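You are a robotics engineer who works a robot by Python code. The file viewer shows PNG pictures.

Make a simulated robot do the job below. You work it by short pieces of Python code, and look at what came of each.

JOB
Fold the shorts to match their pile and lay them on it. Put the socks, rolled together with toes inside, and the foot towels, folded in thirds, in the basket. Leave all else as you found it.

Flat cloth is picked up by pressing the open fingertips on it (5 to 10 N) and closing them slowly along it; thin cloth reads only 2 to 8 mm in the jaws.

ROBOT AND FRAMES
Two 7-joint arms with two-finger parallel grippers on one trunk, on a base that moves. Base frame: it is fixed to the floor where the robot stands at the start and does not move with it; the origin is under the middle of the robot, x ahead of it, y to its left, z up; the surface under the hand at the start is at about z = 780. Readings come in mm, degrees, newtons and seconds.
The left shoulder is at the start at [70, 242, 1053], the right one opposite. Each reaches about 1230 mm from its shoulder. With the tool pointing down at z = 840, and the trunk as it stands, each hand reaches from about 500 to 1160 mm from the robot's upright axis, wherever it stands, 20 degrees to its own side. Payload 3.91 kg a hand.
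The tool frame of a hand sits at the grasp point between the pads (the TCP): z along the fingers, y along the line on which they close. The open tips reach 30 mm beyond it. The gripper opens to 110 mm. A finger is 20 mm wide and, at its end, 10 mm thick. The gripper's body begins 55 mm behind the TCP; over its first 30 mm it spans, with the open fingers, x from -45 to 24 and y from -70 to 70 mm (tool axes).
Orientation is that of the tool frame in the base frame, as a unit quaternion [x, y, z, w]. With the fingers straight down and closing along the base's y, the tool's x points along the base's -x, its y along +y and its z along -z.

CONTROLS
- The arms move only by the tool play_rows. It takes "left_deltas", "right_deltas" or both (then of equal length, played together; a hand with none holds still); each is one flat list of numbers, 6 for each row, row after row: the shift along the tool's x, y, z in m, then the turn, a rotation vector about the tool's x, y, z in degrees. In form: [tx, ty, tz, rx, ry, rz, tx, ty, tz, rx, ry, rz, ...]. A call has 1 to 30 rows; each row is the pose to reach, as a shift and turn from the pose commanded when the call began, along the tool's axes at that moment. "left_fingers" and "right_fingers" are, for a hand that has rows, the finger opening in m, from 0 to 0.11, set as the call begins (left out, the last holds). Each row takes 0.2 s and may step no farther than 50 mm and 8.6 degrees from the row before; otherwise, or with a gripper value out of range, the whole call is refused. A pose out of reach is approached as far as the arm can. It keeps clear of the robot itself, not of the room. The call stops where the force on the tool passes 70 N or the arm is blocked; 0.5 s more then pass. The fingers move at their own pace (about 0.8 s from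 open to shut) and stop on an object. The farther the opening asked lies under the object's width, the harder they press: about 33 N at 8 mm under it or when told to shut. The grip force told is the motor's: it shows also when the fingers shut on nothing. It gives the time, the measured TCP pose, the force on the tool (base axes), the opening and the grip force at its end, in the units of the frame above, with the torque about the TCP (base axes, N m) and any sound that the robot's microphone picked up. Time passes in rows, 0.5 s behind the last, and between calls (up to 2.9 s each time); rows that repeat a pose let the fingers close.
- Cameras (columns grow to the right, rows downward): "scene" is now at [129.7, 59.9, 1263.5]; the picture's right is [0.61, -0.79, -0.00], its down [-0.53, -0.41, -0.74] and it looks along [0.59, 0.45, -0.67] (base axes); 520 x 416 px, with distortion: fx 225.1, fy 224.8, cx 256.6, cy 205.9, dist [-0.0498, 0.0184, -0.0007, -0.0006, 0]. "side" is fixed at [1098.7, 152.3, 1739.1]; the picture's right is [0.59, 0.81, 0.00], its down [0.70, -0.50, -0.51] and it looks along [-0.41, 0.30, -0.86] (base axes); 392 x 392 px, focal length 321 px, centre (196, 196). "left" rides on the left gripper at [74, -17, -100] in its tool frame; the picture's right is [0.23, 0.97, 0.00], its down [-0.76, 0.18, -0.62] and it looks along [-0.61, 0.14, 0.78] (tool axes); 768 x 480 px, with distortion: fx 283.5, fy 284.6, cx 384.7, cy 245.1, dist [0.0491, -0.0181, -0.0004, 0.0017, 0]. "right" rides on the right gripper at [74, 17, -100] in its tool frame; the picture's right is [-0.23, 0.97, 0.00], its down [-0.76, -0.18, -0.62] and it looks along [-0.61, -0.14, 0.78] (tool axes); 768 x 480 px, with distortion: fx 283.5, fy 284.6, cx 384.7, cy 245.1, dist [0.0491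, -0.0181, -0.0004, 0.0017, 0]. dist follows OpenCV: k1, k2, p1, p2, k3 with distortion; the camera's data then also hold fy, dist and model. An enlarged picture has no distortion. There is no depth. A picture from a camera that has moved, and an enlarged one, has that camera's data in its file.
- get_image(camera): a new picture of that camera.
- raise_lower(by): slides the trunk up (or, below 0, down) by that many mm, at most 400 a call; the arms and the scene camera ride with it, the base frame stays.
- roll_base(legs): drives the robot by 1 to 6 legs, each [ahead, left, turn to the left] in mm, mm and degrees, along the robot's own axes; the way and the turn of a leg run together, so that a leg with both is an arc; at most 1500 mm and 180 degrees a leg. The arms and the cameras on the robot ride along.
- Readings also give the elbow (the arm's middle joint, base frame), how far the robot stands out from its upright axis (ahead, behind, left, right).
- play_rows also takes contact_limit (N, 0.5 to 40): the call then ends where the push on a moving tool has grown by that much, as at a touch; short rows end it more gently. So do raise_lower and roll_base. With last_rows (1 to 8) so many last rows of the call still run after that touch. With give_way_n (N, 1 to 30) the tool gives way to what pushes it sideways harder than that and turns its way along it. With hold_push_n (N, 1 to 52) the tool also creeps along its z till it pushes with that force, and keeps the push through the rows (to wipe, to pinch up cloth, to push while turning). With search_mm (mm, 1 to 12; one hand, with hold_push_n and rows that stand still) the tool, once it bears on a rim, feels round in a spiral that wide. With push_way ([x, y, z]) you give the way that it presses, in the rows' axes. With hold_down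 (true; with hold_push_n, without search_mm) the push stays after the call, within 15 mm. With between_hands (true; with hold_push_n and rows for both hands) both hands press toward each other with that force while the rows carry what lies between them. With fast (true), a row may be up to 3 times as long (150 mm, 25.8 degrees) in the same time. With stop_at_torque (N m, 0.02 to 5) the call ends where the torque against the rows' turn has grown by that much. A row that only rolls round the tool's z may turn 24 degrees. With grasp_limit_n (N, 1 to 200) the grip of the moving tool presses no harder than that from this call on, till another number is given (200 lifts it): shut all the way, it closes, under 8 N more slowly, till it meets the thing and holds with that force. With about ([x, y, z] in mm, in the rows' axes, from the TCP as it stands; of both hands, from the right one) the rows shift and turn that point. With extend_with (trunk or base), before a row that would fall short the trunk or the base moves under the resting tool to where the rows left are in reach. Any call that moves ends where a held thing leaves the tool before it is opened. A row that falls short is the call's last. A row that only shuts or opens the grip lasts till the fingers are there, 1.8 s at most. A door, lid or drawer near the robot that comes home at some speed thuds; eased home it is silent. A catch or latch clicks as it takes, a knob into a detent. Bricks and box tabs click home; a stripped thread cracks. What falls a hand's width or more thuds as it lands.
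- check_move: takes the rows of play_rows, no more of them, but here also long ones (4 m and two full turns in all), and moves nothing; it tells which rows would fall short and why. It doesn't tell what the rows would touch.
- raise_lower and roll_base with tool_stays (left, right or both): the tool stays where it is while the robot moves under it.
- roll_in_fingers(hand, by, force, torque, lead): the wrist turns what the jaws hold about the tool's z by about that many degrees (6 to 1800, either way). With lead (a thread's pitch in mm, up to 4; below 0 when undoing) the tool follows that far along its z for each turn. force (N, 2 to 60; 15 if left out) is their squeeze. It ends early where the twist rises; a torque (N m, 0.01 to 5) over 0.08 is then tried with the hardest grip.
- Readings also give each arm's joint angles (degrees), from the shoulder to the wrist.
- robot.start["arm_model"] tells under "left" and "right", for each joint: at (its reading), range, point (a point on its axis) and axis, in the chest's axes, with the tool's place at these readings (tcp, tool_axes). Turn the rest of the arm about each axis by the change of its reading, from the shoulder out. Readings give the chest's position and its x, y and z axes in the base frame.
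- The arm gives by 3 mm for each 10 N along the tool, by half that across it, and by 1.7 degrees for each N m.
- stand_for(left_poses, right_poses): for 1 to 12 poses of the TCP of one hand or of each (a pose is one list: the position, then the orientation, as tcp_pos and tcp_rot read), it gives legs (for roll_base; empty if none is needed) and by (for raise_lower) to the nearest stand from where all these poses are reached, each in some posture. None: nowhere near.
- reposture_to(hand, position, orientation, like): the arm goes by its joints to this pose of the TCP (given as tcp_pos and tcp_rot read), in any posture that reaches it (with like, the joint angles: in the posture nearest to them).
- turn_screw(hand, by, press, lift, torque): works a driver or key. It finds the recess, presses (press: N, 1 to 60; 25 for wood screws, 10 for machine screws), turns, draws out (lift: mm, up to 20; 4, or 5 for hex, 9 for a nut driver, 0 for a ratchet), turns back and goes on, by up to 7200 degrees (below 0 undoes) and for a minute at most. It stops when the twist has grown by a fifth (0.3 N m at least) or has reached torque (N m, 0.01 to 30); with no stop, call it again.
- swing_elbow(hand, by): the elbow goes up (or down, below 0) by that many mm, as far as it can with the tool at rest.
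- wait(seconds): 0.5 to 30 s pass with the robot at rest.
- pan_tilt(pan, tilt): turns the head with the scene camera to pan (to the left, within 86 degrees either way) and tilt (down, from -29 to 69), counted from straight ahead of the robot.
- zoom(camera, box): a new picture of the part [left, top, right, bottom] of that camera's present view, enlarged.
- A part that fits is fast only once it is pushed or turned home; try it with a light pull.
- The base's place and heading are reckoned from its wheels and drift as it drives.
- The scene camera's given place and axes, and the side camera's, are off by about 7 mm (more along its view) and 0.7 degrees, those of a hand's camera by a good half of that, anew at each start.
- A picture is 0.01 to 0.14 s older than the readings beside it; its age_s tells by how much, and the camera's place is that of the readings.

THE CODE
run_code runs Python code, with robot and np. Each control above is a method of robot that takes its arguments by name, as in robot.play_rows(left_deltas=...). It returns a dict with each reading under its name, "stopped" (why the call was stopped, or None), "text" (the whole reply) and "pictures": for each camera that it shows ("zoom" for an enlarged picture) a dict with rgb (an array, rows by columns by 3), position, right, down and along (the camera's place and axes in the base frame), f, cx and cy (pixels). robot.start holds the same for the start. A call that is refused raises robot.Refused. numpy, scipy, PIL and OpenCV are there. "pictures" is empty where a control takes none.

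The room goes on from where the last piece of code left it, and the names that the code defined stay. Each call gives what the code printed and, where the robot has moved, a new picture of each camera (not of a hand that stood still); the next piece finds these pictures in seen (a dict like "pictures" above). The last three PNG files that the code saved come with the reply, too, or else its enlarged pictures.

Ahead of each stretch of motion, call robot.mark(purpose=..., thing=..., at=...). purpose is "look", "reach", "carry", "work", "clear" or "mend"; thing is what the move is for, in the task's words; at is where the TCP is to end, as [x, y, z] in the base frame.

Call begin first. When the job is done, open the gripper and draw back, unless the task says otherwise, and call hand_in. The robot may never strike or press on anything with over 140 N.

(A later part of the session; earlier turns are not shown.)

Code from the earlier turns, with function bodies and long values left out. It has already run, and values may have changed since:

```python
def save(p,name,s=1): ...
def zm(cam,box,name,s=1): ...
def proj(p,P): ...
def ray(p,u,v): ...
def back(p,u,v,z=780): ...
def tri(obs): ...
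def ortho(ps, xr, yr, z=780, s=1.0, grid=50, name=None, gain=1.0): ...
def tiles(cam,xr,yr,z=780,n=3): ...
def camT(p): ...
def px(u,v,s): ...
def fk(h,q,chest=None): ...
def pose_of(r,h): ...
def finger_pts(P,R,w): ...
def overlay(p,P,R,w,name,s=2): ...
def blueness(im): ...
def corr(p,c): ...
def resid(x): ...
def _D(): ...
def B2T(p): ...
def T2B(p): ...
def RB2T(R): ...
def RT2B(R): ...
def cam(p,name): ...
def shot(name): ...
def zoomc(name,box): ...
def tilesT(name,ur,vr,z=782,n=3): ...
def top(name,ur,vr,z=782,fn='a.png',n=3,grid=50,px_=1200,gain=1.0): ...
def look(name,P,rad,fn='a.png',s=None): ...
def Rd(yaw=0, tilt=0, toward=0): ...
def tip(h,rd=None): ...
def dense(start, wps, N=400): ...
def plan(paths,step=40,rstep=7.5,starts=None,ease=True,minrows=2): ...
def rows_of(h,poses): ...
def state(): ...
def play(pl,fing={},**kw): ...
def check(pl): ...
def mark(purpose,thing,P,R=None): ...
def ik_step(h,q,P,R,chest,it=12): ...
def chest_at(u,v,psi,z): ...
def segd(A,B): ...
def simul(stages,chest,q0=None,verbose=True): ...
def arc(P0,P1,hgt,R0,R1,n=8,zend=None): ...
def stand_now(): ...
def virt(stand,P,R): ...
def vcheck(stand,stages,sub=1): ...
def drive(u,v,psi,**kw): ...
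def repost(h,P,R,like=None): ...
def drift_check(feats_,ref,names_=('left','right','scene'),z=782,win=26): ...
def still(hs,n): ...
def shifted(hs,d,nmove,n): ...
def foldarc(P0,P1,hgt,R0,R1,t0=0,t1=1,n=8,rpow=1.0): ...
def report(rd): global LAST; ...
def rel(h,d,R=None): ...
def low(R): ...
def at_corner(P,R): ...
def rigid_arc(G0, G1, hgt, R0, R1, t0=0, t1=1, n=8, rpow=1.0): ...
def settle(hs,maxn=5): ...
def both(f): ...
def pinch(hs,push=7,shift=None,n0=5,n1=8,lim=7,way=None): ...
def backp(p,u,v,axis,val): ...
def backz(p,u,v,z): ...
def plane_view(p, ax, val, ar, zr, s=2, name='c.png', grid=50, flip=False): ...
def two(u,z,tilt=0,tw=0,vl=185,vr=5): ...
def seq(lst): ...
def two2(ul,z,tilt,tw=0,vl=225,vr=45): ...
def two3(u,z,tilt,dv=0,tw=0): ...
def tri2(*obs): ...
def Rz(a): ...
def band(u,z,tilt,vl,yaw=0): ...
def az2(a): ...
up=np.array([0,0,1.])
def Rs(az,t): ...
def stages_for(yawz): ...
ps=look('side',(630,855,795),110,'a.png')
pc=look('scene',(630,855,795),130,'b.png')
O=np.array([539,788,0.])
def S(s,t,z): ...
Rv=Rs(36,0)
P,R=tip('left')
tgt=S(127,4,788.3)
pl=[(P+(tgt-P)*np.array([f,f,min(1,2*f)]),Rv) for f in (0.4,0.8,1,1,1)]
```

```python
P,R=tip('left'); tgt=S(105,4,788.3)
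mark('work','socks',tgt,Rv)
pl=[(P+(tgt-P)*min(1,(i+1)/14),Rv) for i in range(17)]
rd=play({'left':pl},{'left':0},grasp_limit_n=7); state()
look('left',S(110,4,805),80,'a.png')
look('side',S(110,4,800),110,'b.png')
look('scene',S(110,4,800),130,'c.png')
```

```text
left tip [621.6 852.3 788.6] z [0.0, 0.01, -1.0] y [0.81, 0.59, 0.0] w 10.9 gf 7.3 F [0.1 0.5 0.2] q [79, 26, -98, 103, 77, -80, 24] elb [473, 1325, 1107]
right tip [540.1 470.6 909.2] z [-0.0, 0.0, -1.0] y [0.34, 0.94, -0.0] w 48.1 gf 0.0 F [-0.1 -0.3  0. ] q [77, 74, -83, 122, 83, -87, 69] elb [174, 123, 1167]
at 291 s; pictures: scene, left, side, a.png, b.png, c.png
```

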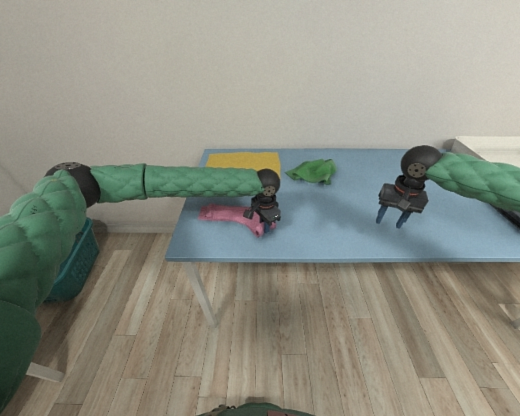

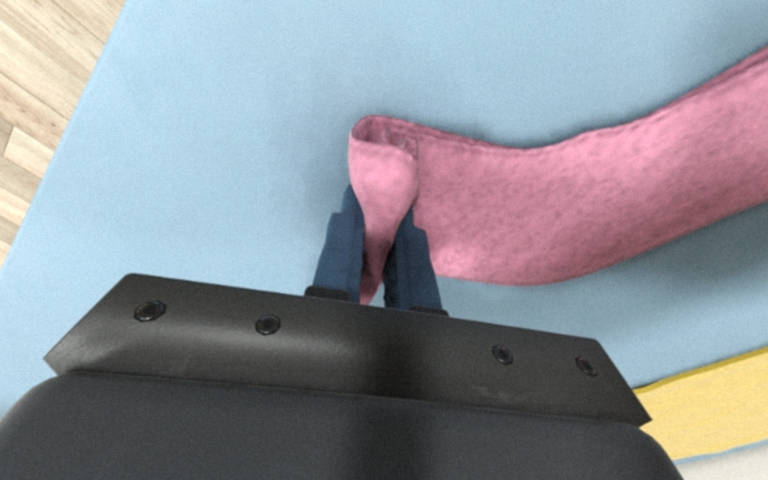

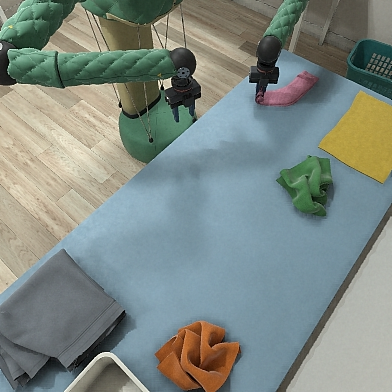

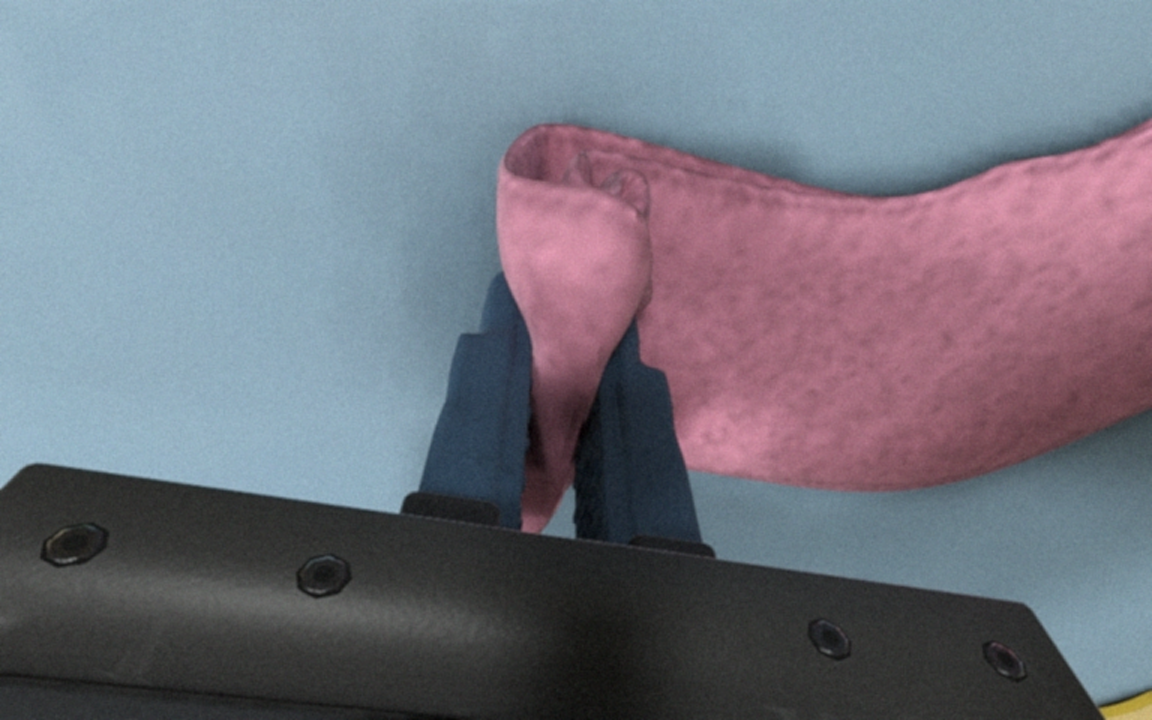

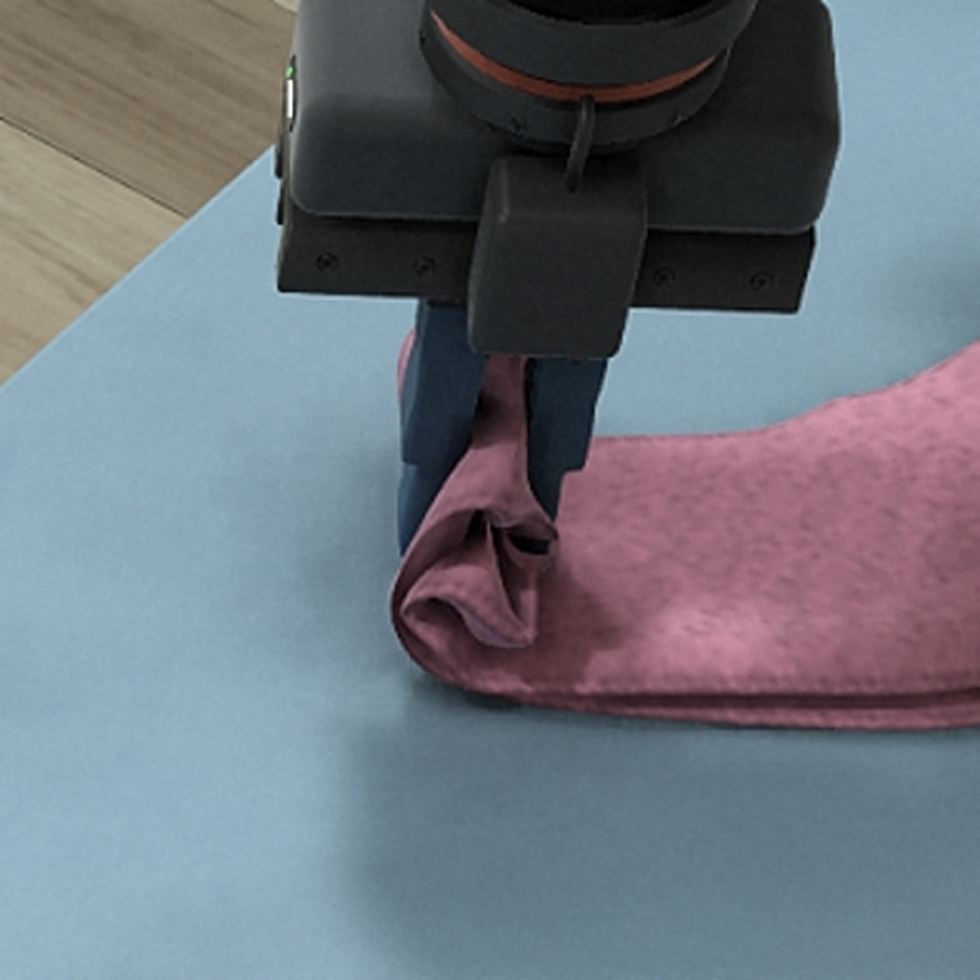

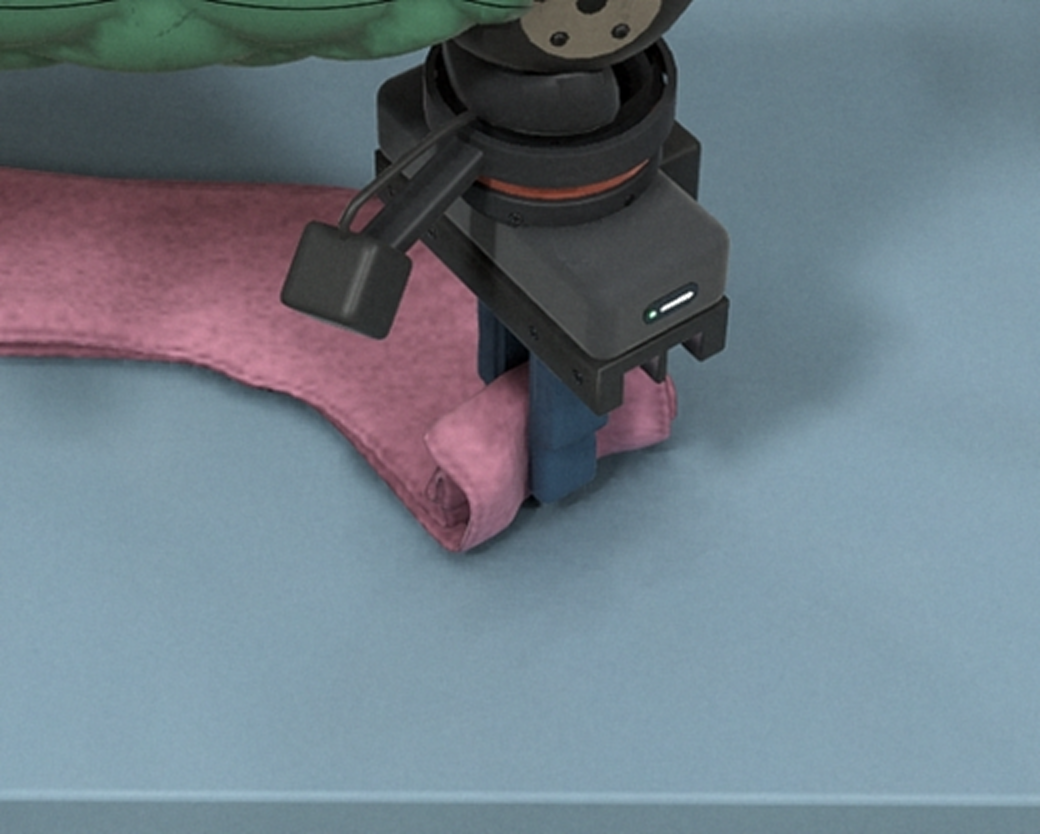

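```python
path=[(S(108,4,802),Rs(36,-18)),(S(118,4,807),Rs(36,-36)),(S(131,4,801),Rs(36,-48))]
pl=plan({'left':path},step=10,rstep=7); print(len(pl['left']))
mark('work','socks',*path[-1])
rd=play(pl); state()
look('left',S(135,4,805),80,'a.png')
look('side',S(135,4,800),110,'b.png')
look('scene',S(135,4,800),130,'c.png')
```

```text
9
left tip [642.8 868.4 801.4] z [-0.6, -0.44, -0.67] y [0.54, 0.39, -0.75] w 10.5 gf 6.1 F [-2.5  2.5 -0.5] q [68, 28, -82, 82, 119, -87, -6] elb [439, 1341, 1019]
right tip [540.2 470.6 909.1] z [-0.0, 0.0, -1.0] y [0.34, 0.94, -0.0] w 48.1 gf 0.0 F [-0.  -0.2  0. ] q [77, 74, -83, 122, 84, -87, 69] elb [173, 123, 1167]
at 293 s; pictures: scene, left, side, a.png, b.png, c.png
```

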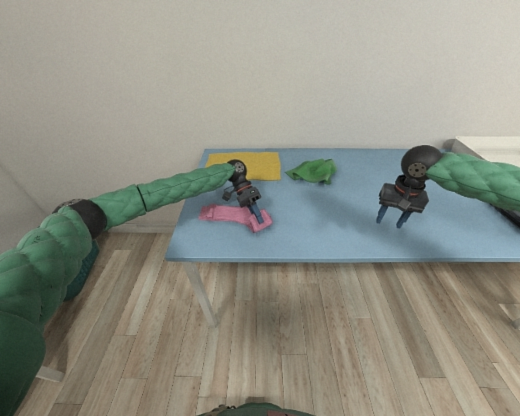

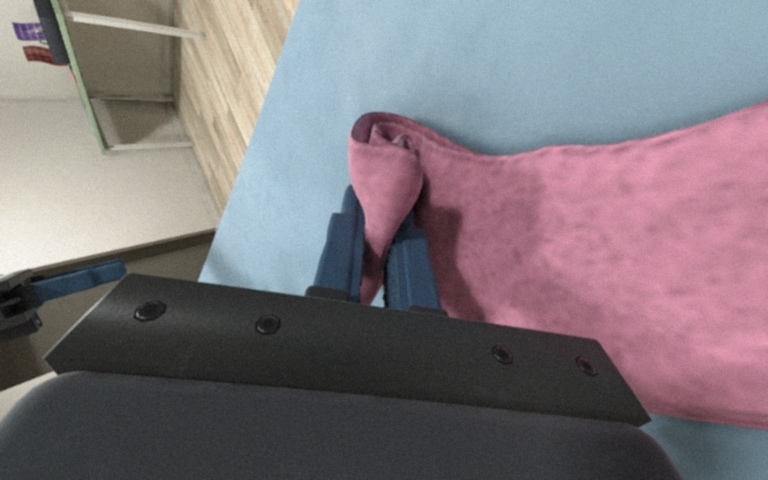

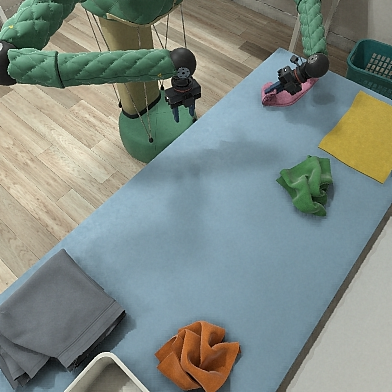

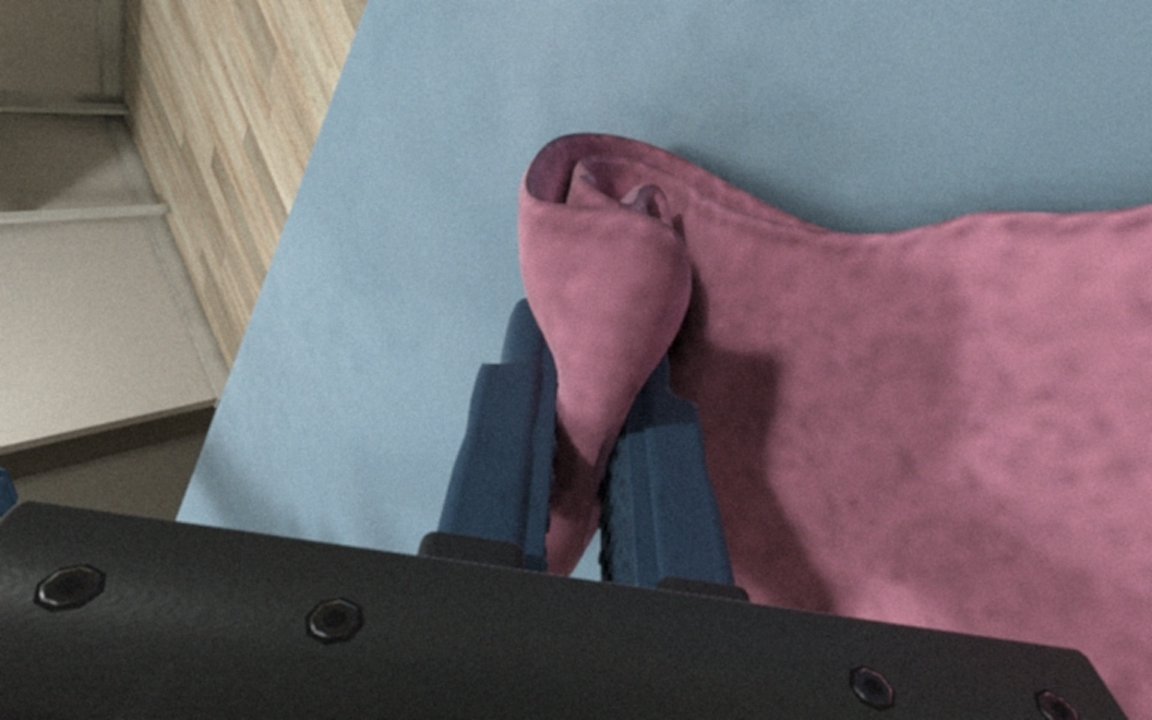

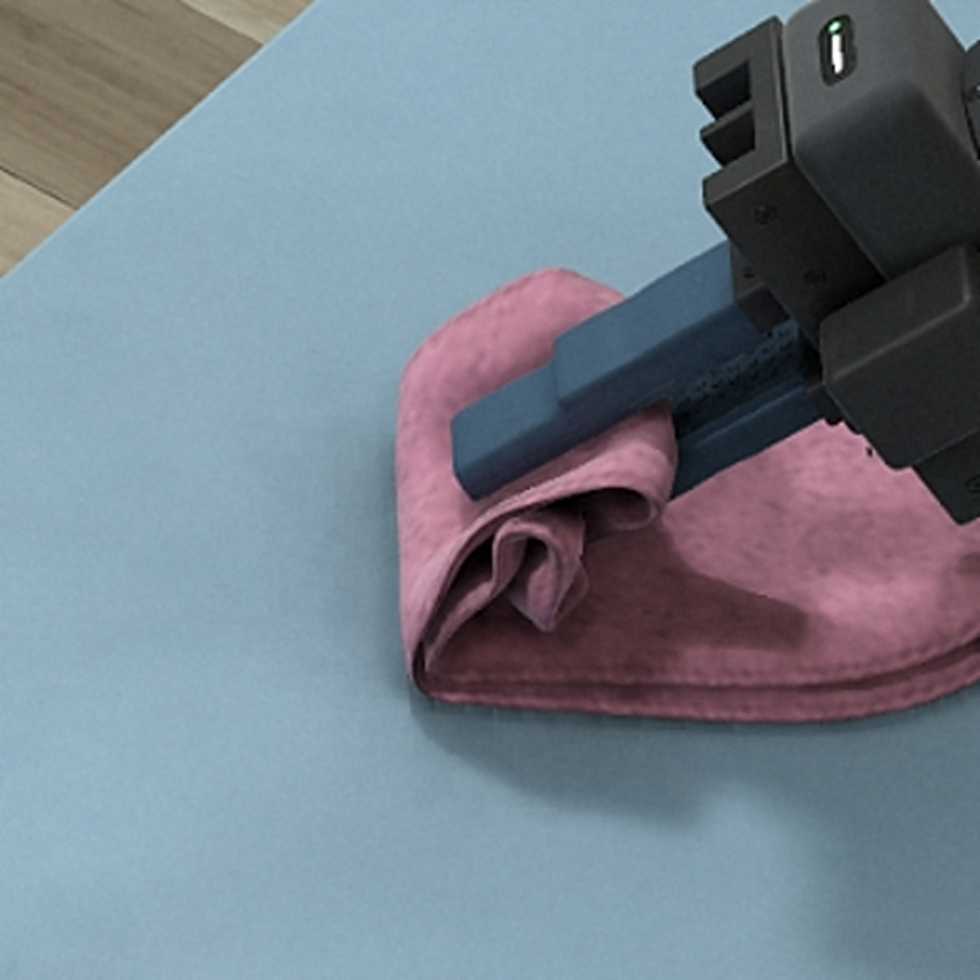

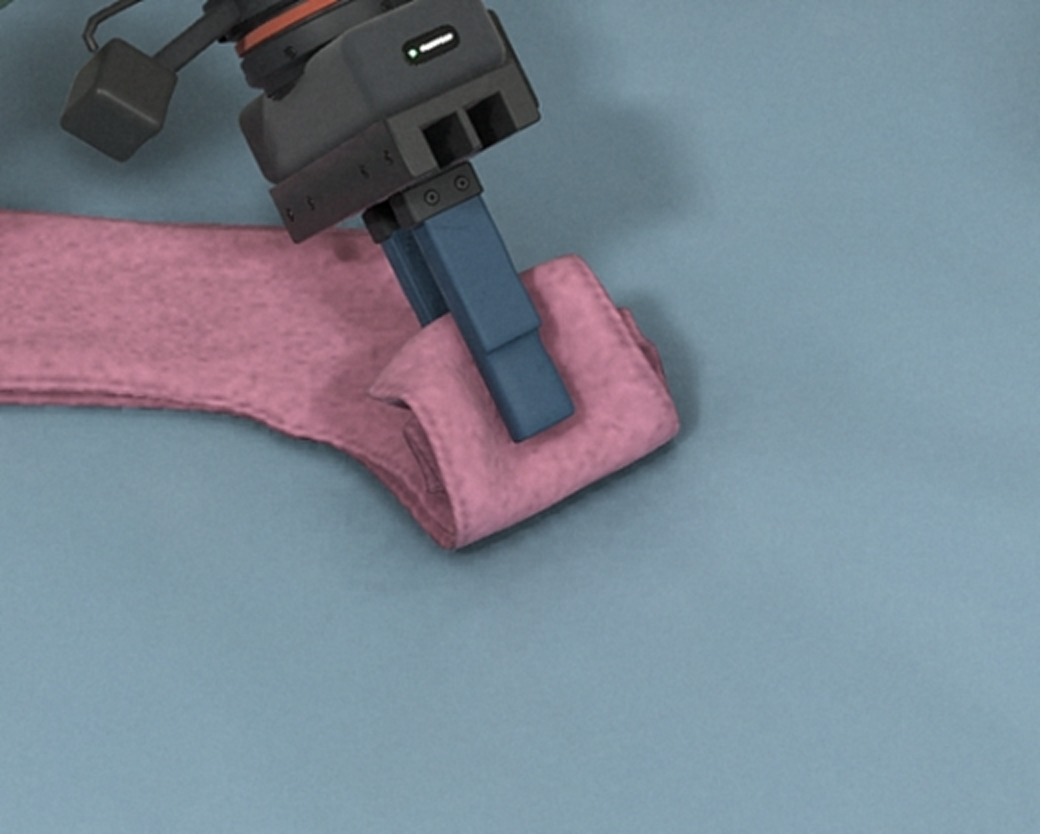

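```python
R=Rs(36,-48)
pl=[(S(132,4,806),R),(S(134,4,810),R)]+plan({'left':[(S(152,4,820),Rs(36,-44)),(S(178,4,845),Rs(36,-32))]},step=14,starts={'left':(S(134,4,810),R)},ease=False)['left']
mark('clear','socks',*pl[-1])
rd=play({'left':pl},{'left':38},grasp_limit_n=200); state()
plf=look('left',S(145,4,800),80,'a.png')
ps=look('side',S(145,4,800),110,'b.png')
pc=look('scene',S(145,4,800),130,'c.png')
```

```text
left tip [680.1 896.1 844.5] z [-0.43, -0.31, -0.85] y [0.68, 0.5, -0.53] w 37.5 gf 0.0 F [-1.8  1.6 -0.8] q [75, 29, -85, 86, 109, -86, -1] elb [452, 1356, 1078]
right tip [540.1 470.5 909.1] z [-0.0, 0.0, -1.0] y [0.34, 0.94, -0.0] w 48.1 gf 0.0 F [ 0.  -0.2  0. ] q [77, 74, -83, 122, 83, -87, 69] elb [174, 123, 1167]
at 295 s; pictures: scene, left, side, a.png, b.png, c.png
```

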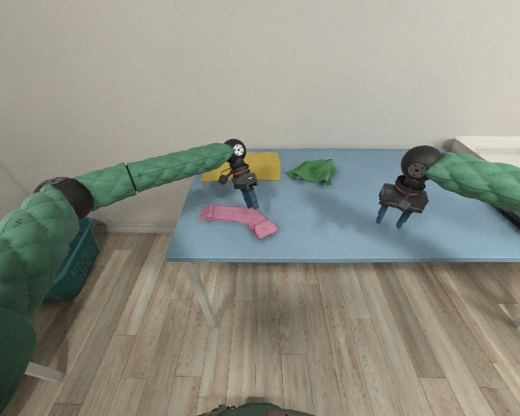

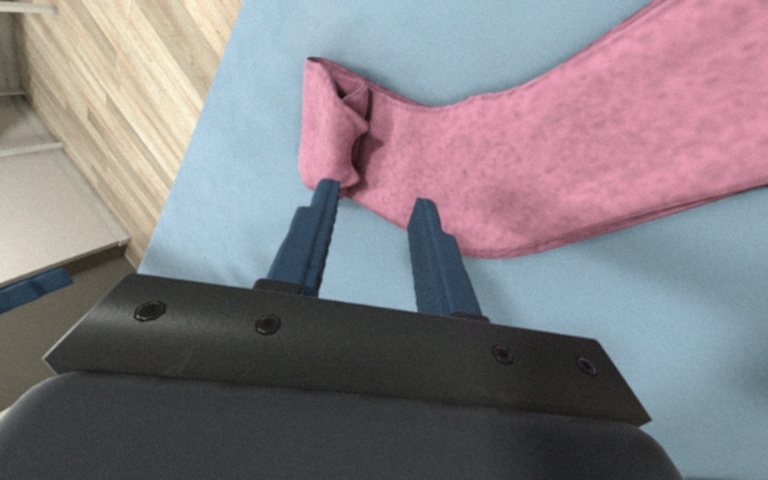

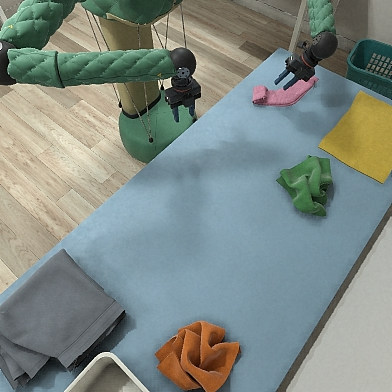

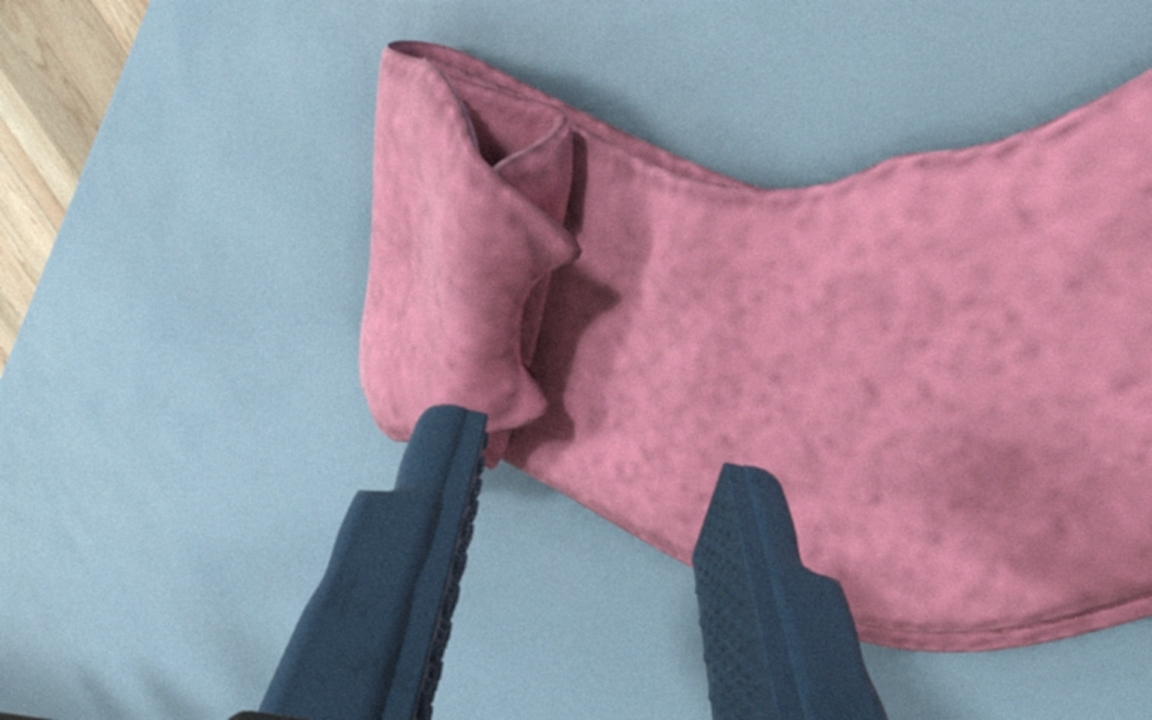

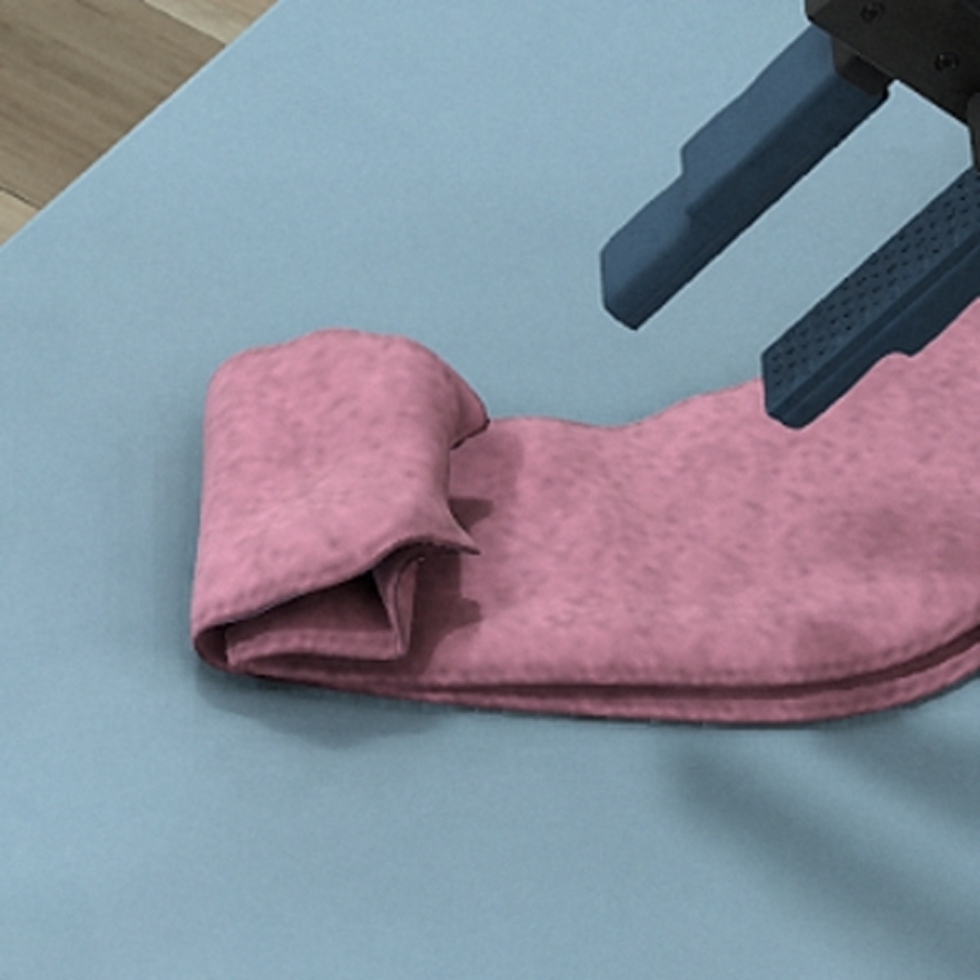

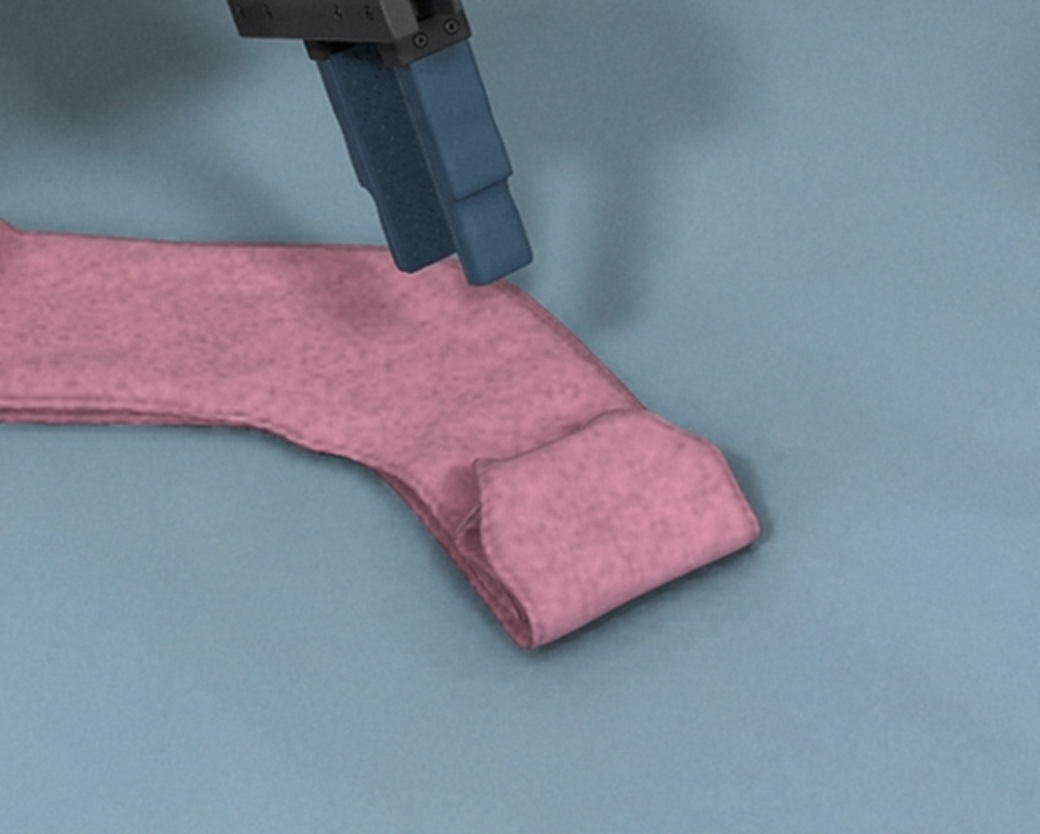

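```python
for nm,obs in dict(tipR=((ps,478,550),(pc,622,410)),tipL=((ps,488,422),(pc,478,461)),backR=((ps,192,640),(pc,758,532)),backL=((ps,207,385),(pc,535,635))).items():
    X,r=tri2(*obs); print(nm,X.round(1),r,'s',round(float((X-O)@az2(36)),1),'t',round(float((X-O)@az2(126)),1))
for nm,obs in dict(tipL=((plf,580,250),(pc,478,461)),cornL=((plf,570,122),(pc,460,530)),tipR=((plf,546,408),(ps,478,550)),cornR=((plf,492,465),(ps,403,657))).items():
    X,r=tri2(*obs); print(nm,X.round(1),r,'s',round(float((X-O)@az2(36)),1),'t',round(float((X-O)@az2(126)),1))
look('left',S(120,10,797),45,'a.png')
look('right',S(120,-20,797),120,'b.png')
look('side',S(115,-25,797),60,'c.png')
```

```text
tipR [659.5 848.5 805.5] [5. 5.] s 133.0 t -21.8
tipL [637.5 891.6 802. ] [1.9 1.9] s 140.6 t 25.9
backR [619.6 804.4 789.2] [1.6 1.6] s 74.9 t -34.1
backL [576.  872.8 791.5] [1. 1.] s 79.8 t 46.8
tipL [637.6 890.5 799.6] [0.3 0.3] s 140.0 t 25.0
cornL [615.6 897.2 790.8] [1.9 1.9] s 126.2 t 43.3
tipR [658.1 860.8 799.3] [0. 0.] s 139.2 t -11.1
cornR [660.2 829.6 791.9] [0.5 0.5] s 122.5 t -37.6
Traceback (most recent call last):
  File "code88", line 6, in <module>
    look('right',S(120,-20,797),120,'b.png')
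    ~~~~^^^^^^^^^^^^^^^^^^^^^^^^^^^^^^^^^^^^
  File "code14", line 41, in look
    p=zoomc(name,box); s=s or {'side':2.5,'scene':2,'left':1.5,'right':1.5}[name]
  File "code14", line 19, in zoomc
    def zoomc(name,box): return cam(robot.zoom(camera=name,box=[int(b) for b in box])['pictures']['zoom'],name)
                                    ~~~~~~~~~~^^^^^^^^^^^^^^^^^^^^^^^^^^^^^^^^^^^^^^^
Refused: 283684 is not a number from 0 to 768
at 295 s; pictures: a.png
```

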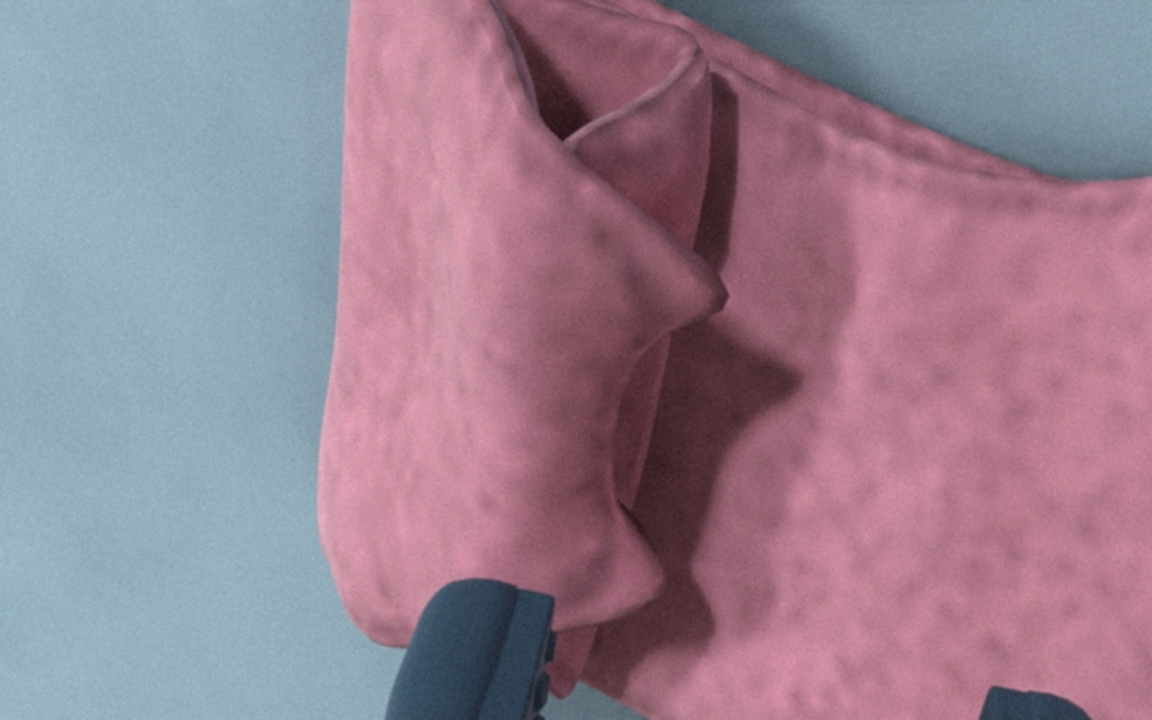

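```python
Rg=Rs(36,25)
pl=plan({'left':[(S(120,6,848),Rs(36,5)),(S(84,6,822),Rg),(S(85.5,6,791.5),Rg)]},step=18,rstep=7.5); print(len(pl['left']))
mark('reach','socks',S(85.5,6,791.5),Rg)
rd=play(pl,{'left':27}); state()
look('left',S(95,6,797),70,'a.png')
P,R=tip('left'); tgt=S(92,6,791)
rd=play({'left':[(P+(tgt-P)*min(1,(i+1)/5),Rg) for i in range(7)]},{'left':0},grasp_limit_n=7); state()
look('left',S(95,6,797),70,'b.png')
look('side',S(100,-10,797),90,'c.png')
```

```text
11
left tip [604.5 843.5 792. ] z [0.34, 0.25, -0.9] y [0.73, 0.53, 0.43] w 26.6 gf 0.0 F [ 1.7 -0.1  1. ] q [84, 20, -107, 110, 58, -90, 41] elb [498, 1271, 1139]
right tip [540.  470.5 909.3] z [-0.0, 0.0, -1.0] y [0.34, 0.94, -0.0] w 48.1 gf 0.0 F [-0.1 -0.3  0. ] q [77, 74, -83, 122, 83, -87, 69] elb [174, 123, 1167]
left tip [610.6 847.  790.7] z [0.34, 0.25, -0.91] y [0.73, 0.53, 0.42] w 3.4 gf 16.1 F [ 1.5 -0.4  0.5] q [85, 20, -107, 109, 58, -89, 40] elb [498, 1273, 1143]
right tip [540.1 470.6 909.2] z [-0.0, 0.0, -1.0] y [0.34, 0.94, -0.0] w 48.1 gf 0.0 F [-0.1 -0.3  0.1] q [77, 74, -83, 122, 84, -87, 69] elb [174, 123, 1166]
at 299 s; pictures: scene, left, side, a.png, b.png, c.png
```

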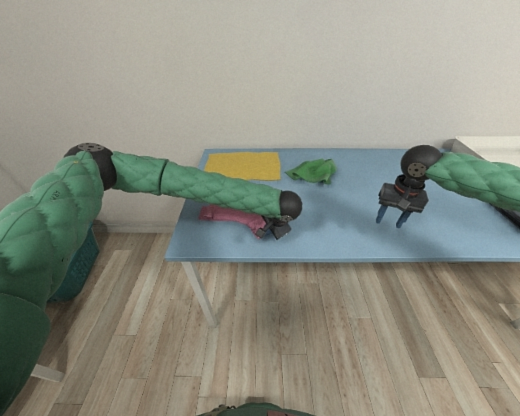

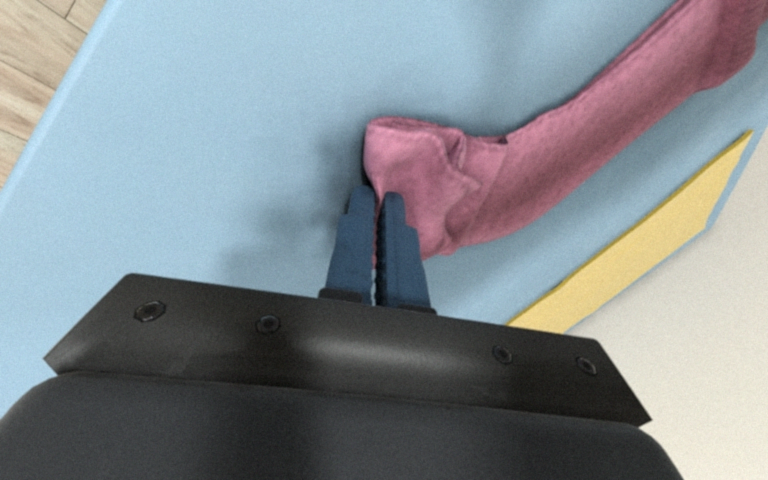

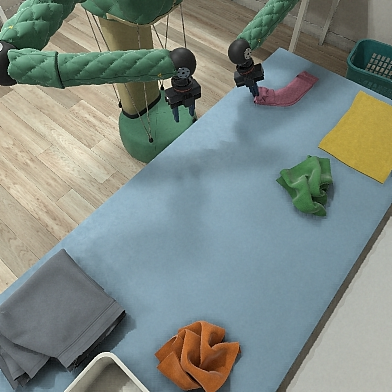

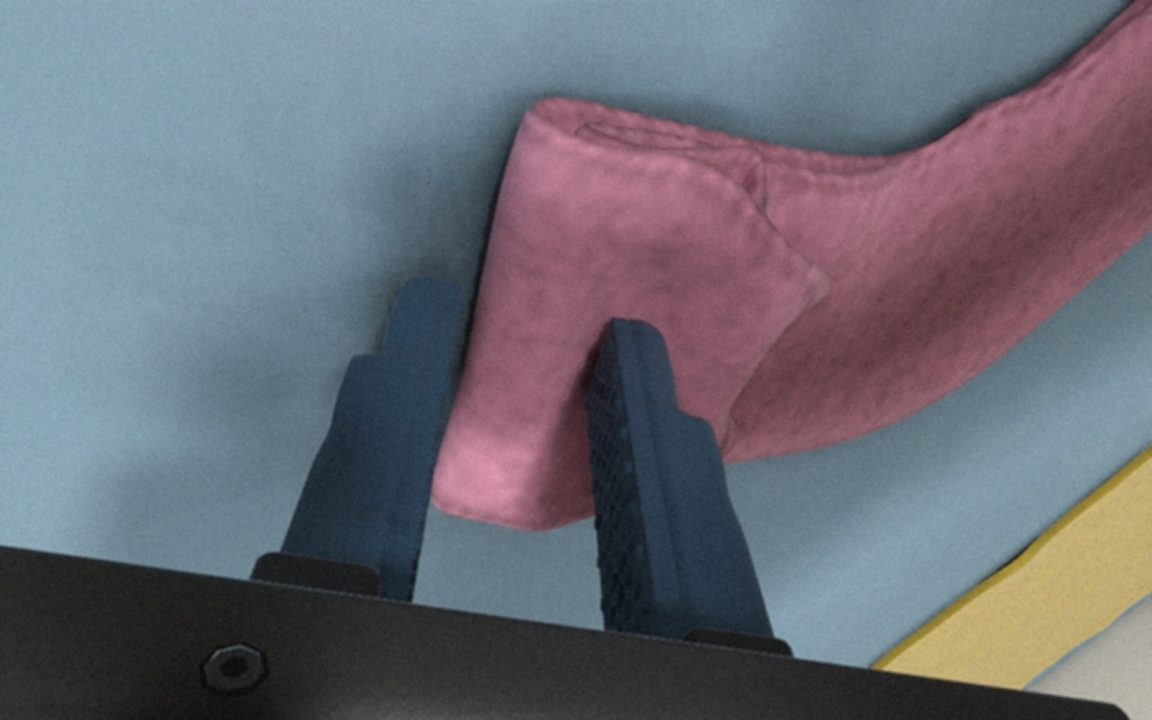

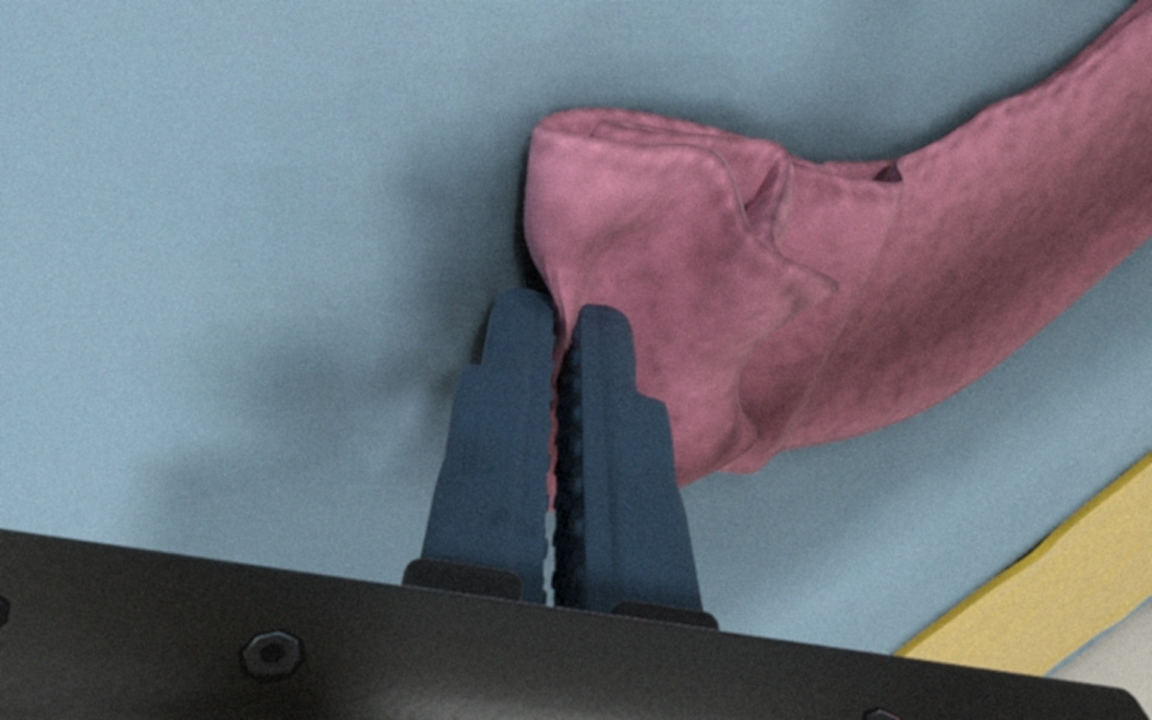

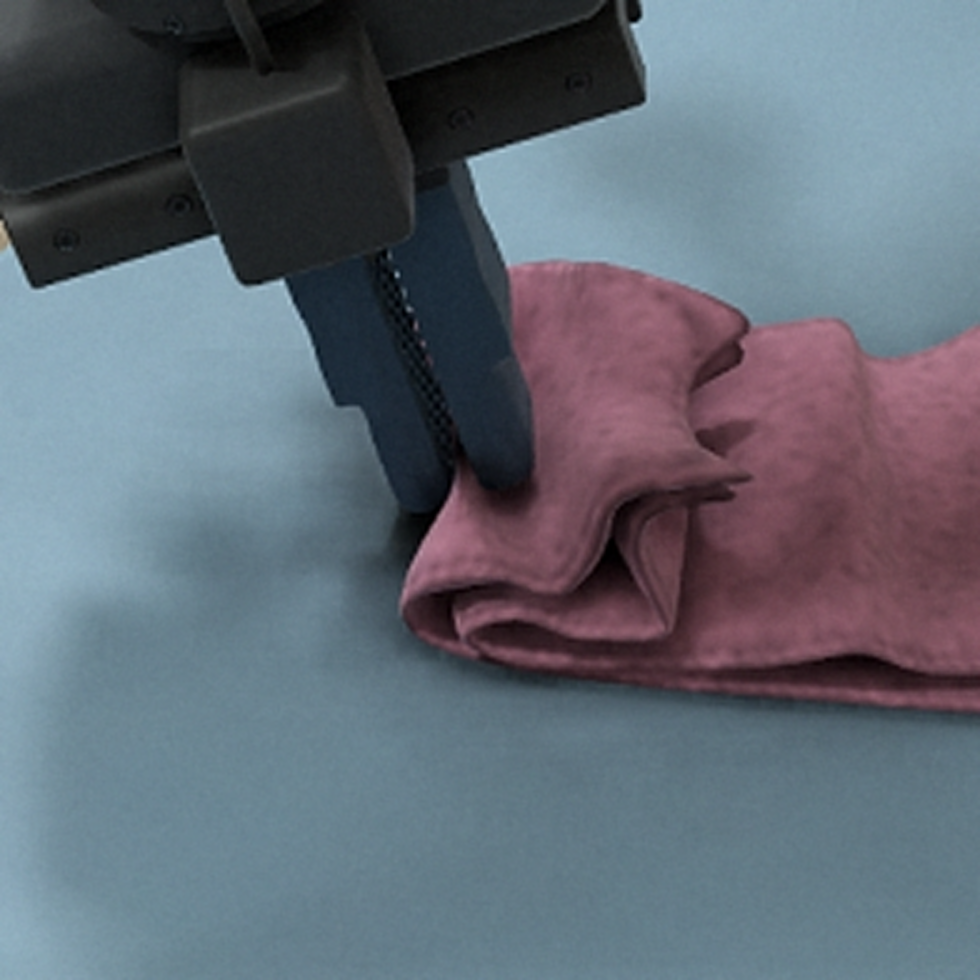

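```python
mark('mend','socks',S(104,6,826),Rv)
P,R=tip('left')
pl=[(P+1*up,R)]+plan({'left':[(S(92,6,808),Rs(36,18)),(S(101,6,826),Rs(36,4))]},step=14,starts={'left':(P+1*up,R)},ease=False)['left']
rd=play({'left':pl},{'left':18},grasp_limit_n=200); state()
plf=look('left',S(110,6,797),70,'a.png')
ps=look('side',S(110,-10,797),90,'b.png')
top('left',(560,720),(770,930),z=796,fn='c.png',grid=20,px_=900)
```

```text
left tip [617.3 852.1 826.3] z [0.05, 0.04, -1.0] y [0.81, 0.58, 0.07] w 18.4 gf 0.1 F [ 0.5 -0.   0.2] q [83, 26, -98, 106, 77, -83, 27] elb [478, 1326, 1134]
right tip [540.1 470.7 909.2] z [-0.0, 0.0, -1.0] y [0.34, 0.94, -0.0] w 48.1 gf 0.1 F [-0.1 -0.2  0.1] q [77, 74, -83, 122, 84, -87, 69] elb [174, 123, 1166]
c.png scale 5.625
at 301 s; pictures: scene, left, side, a.png, b.png, c.png
```

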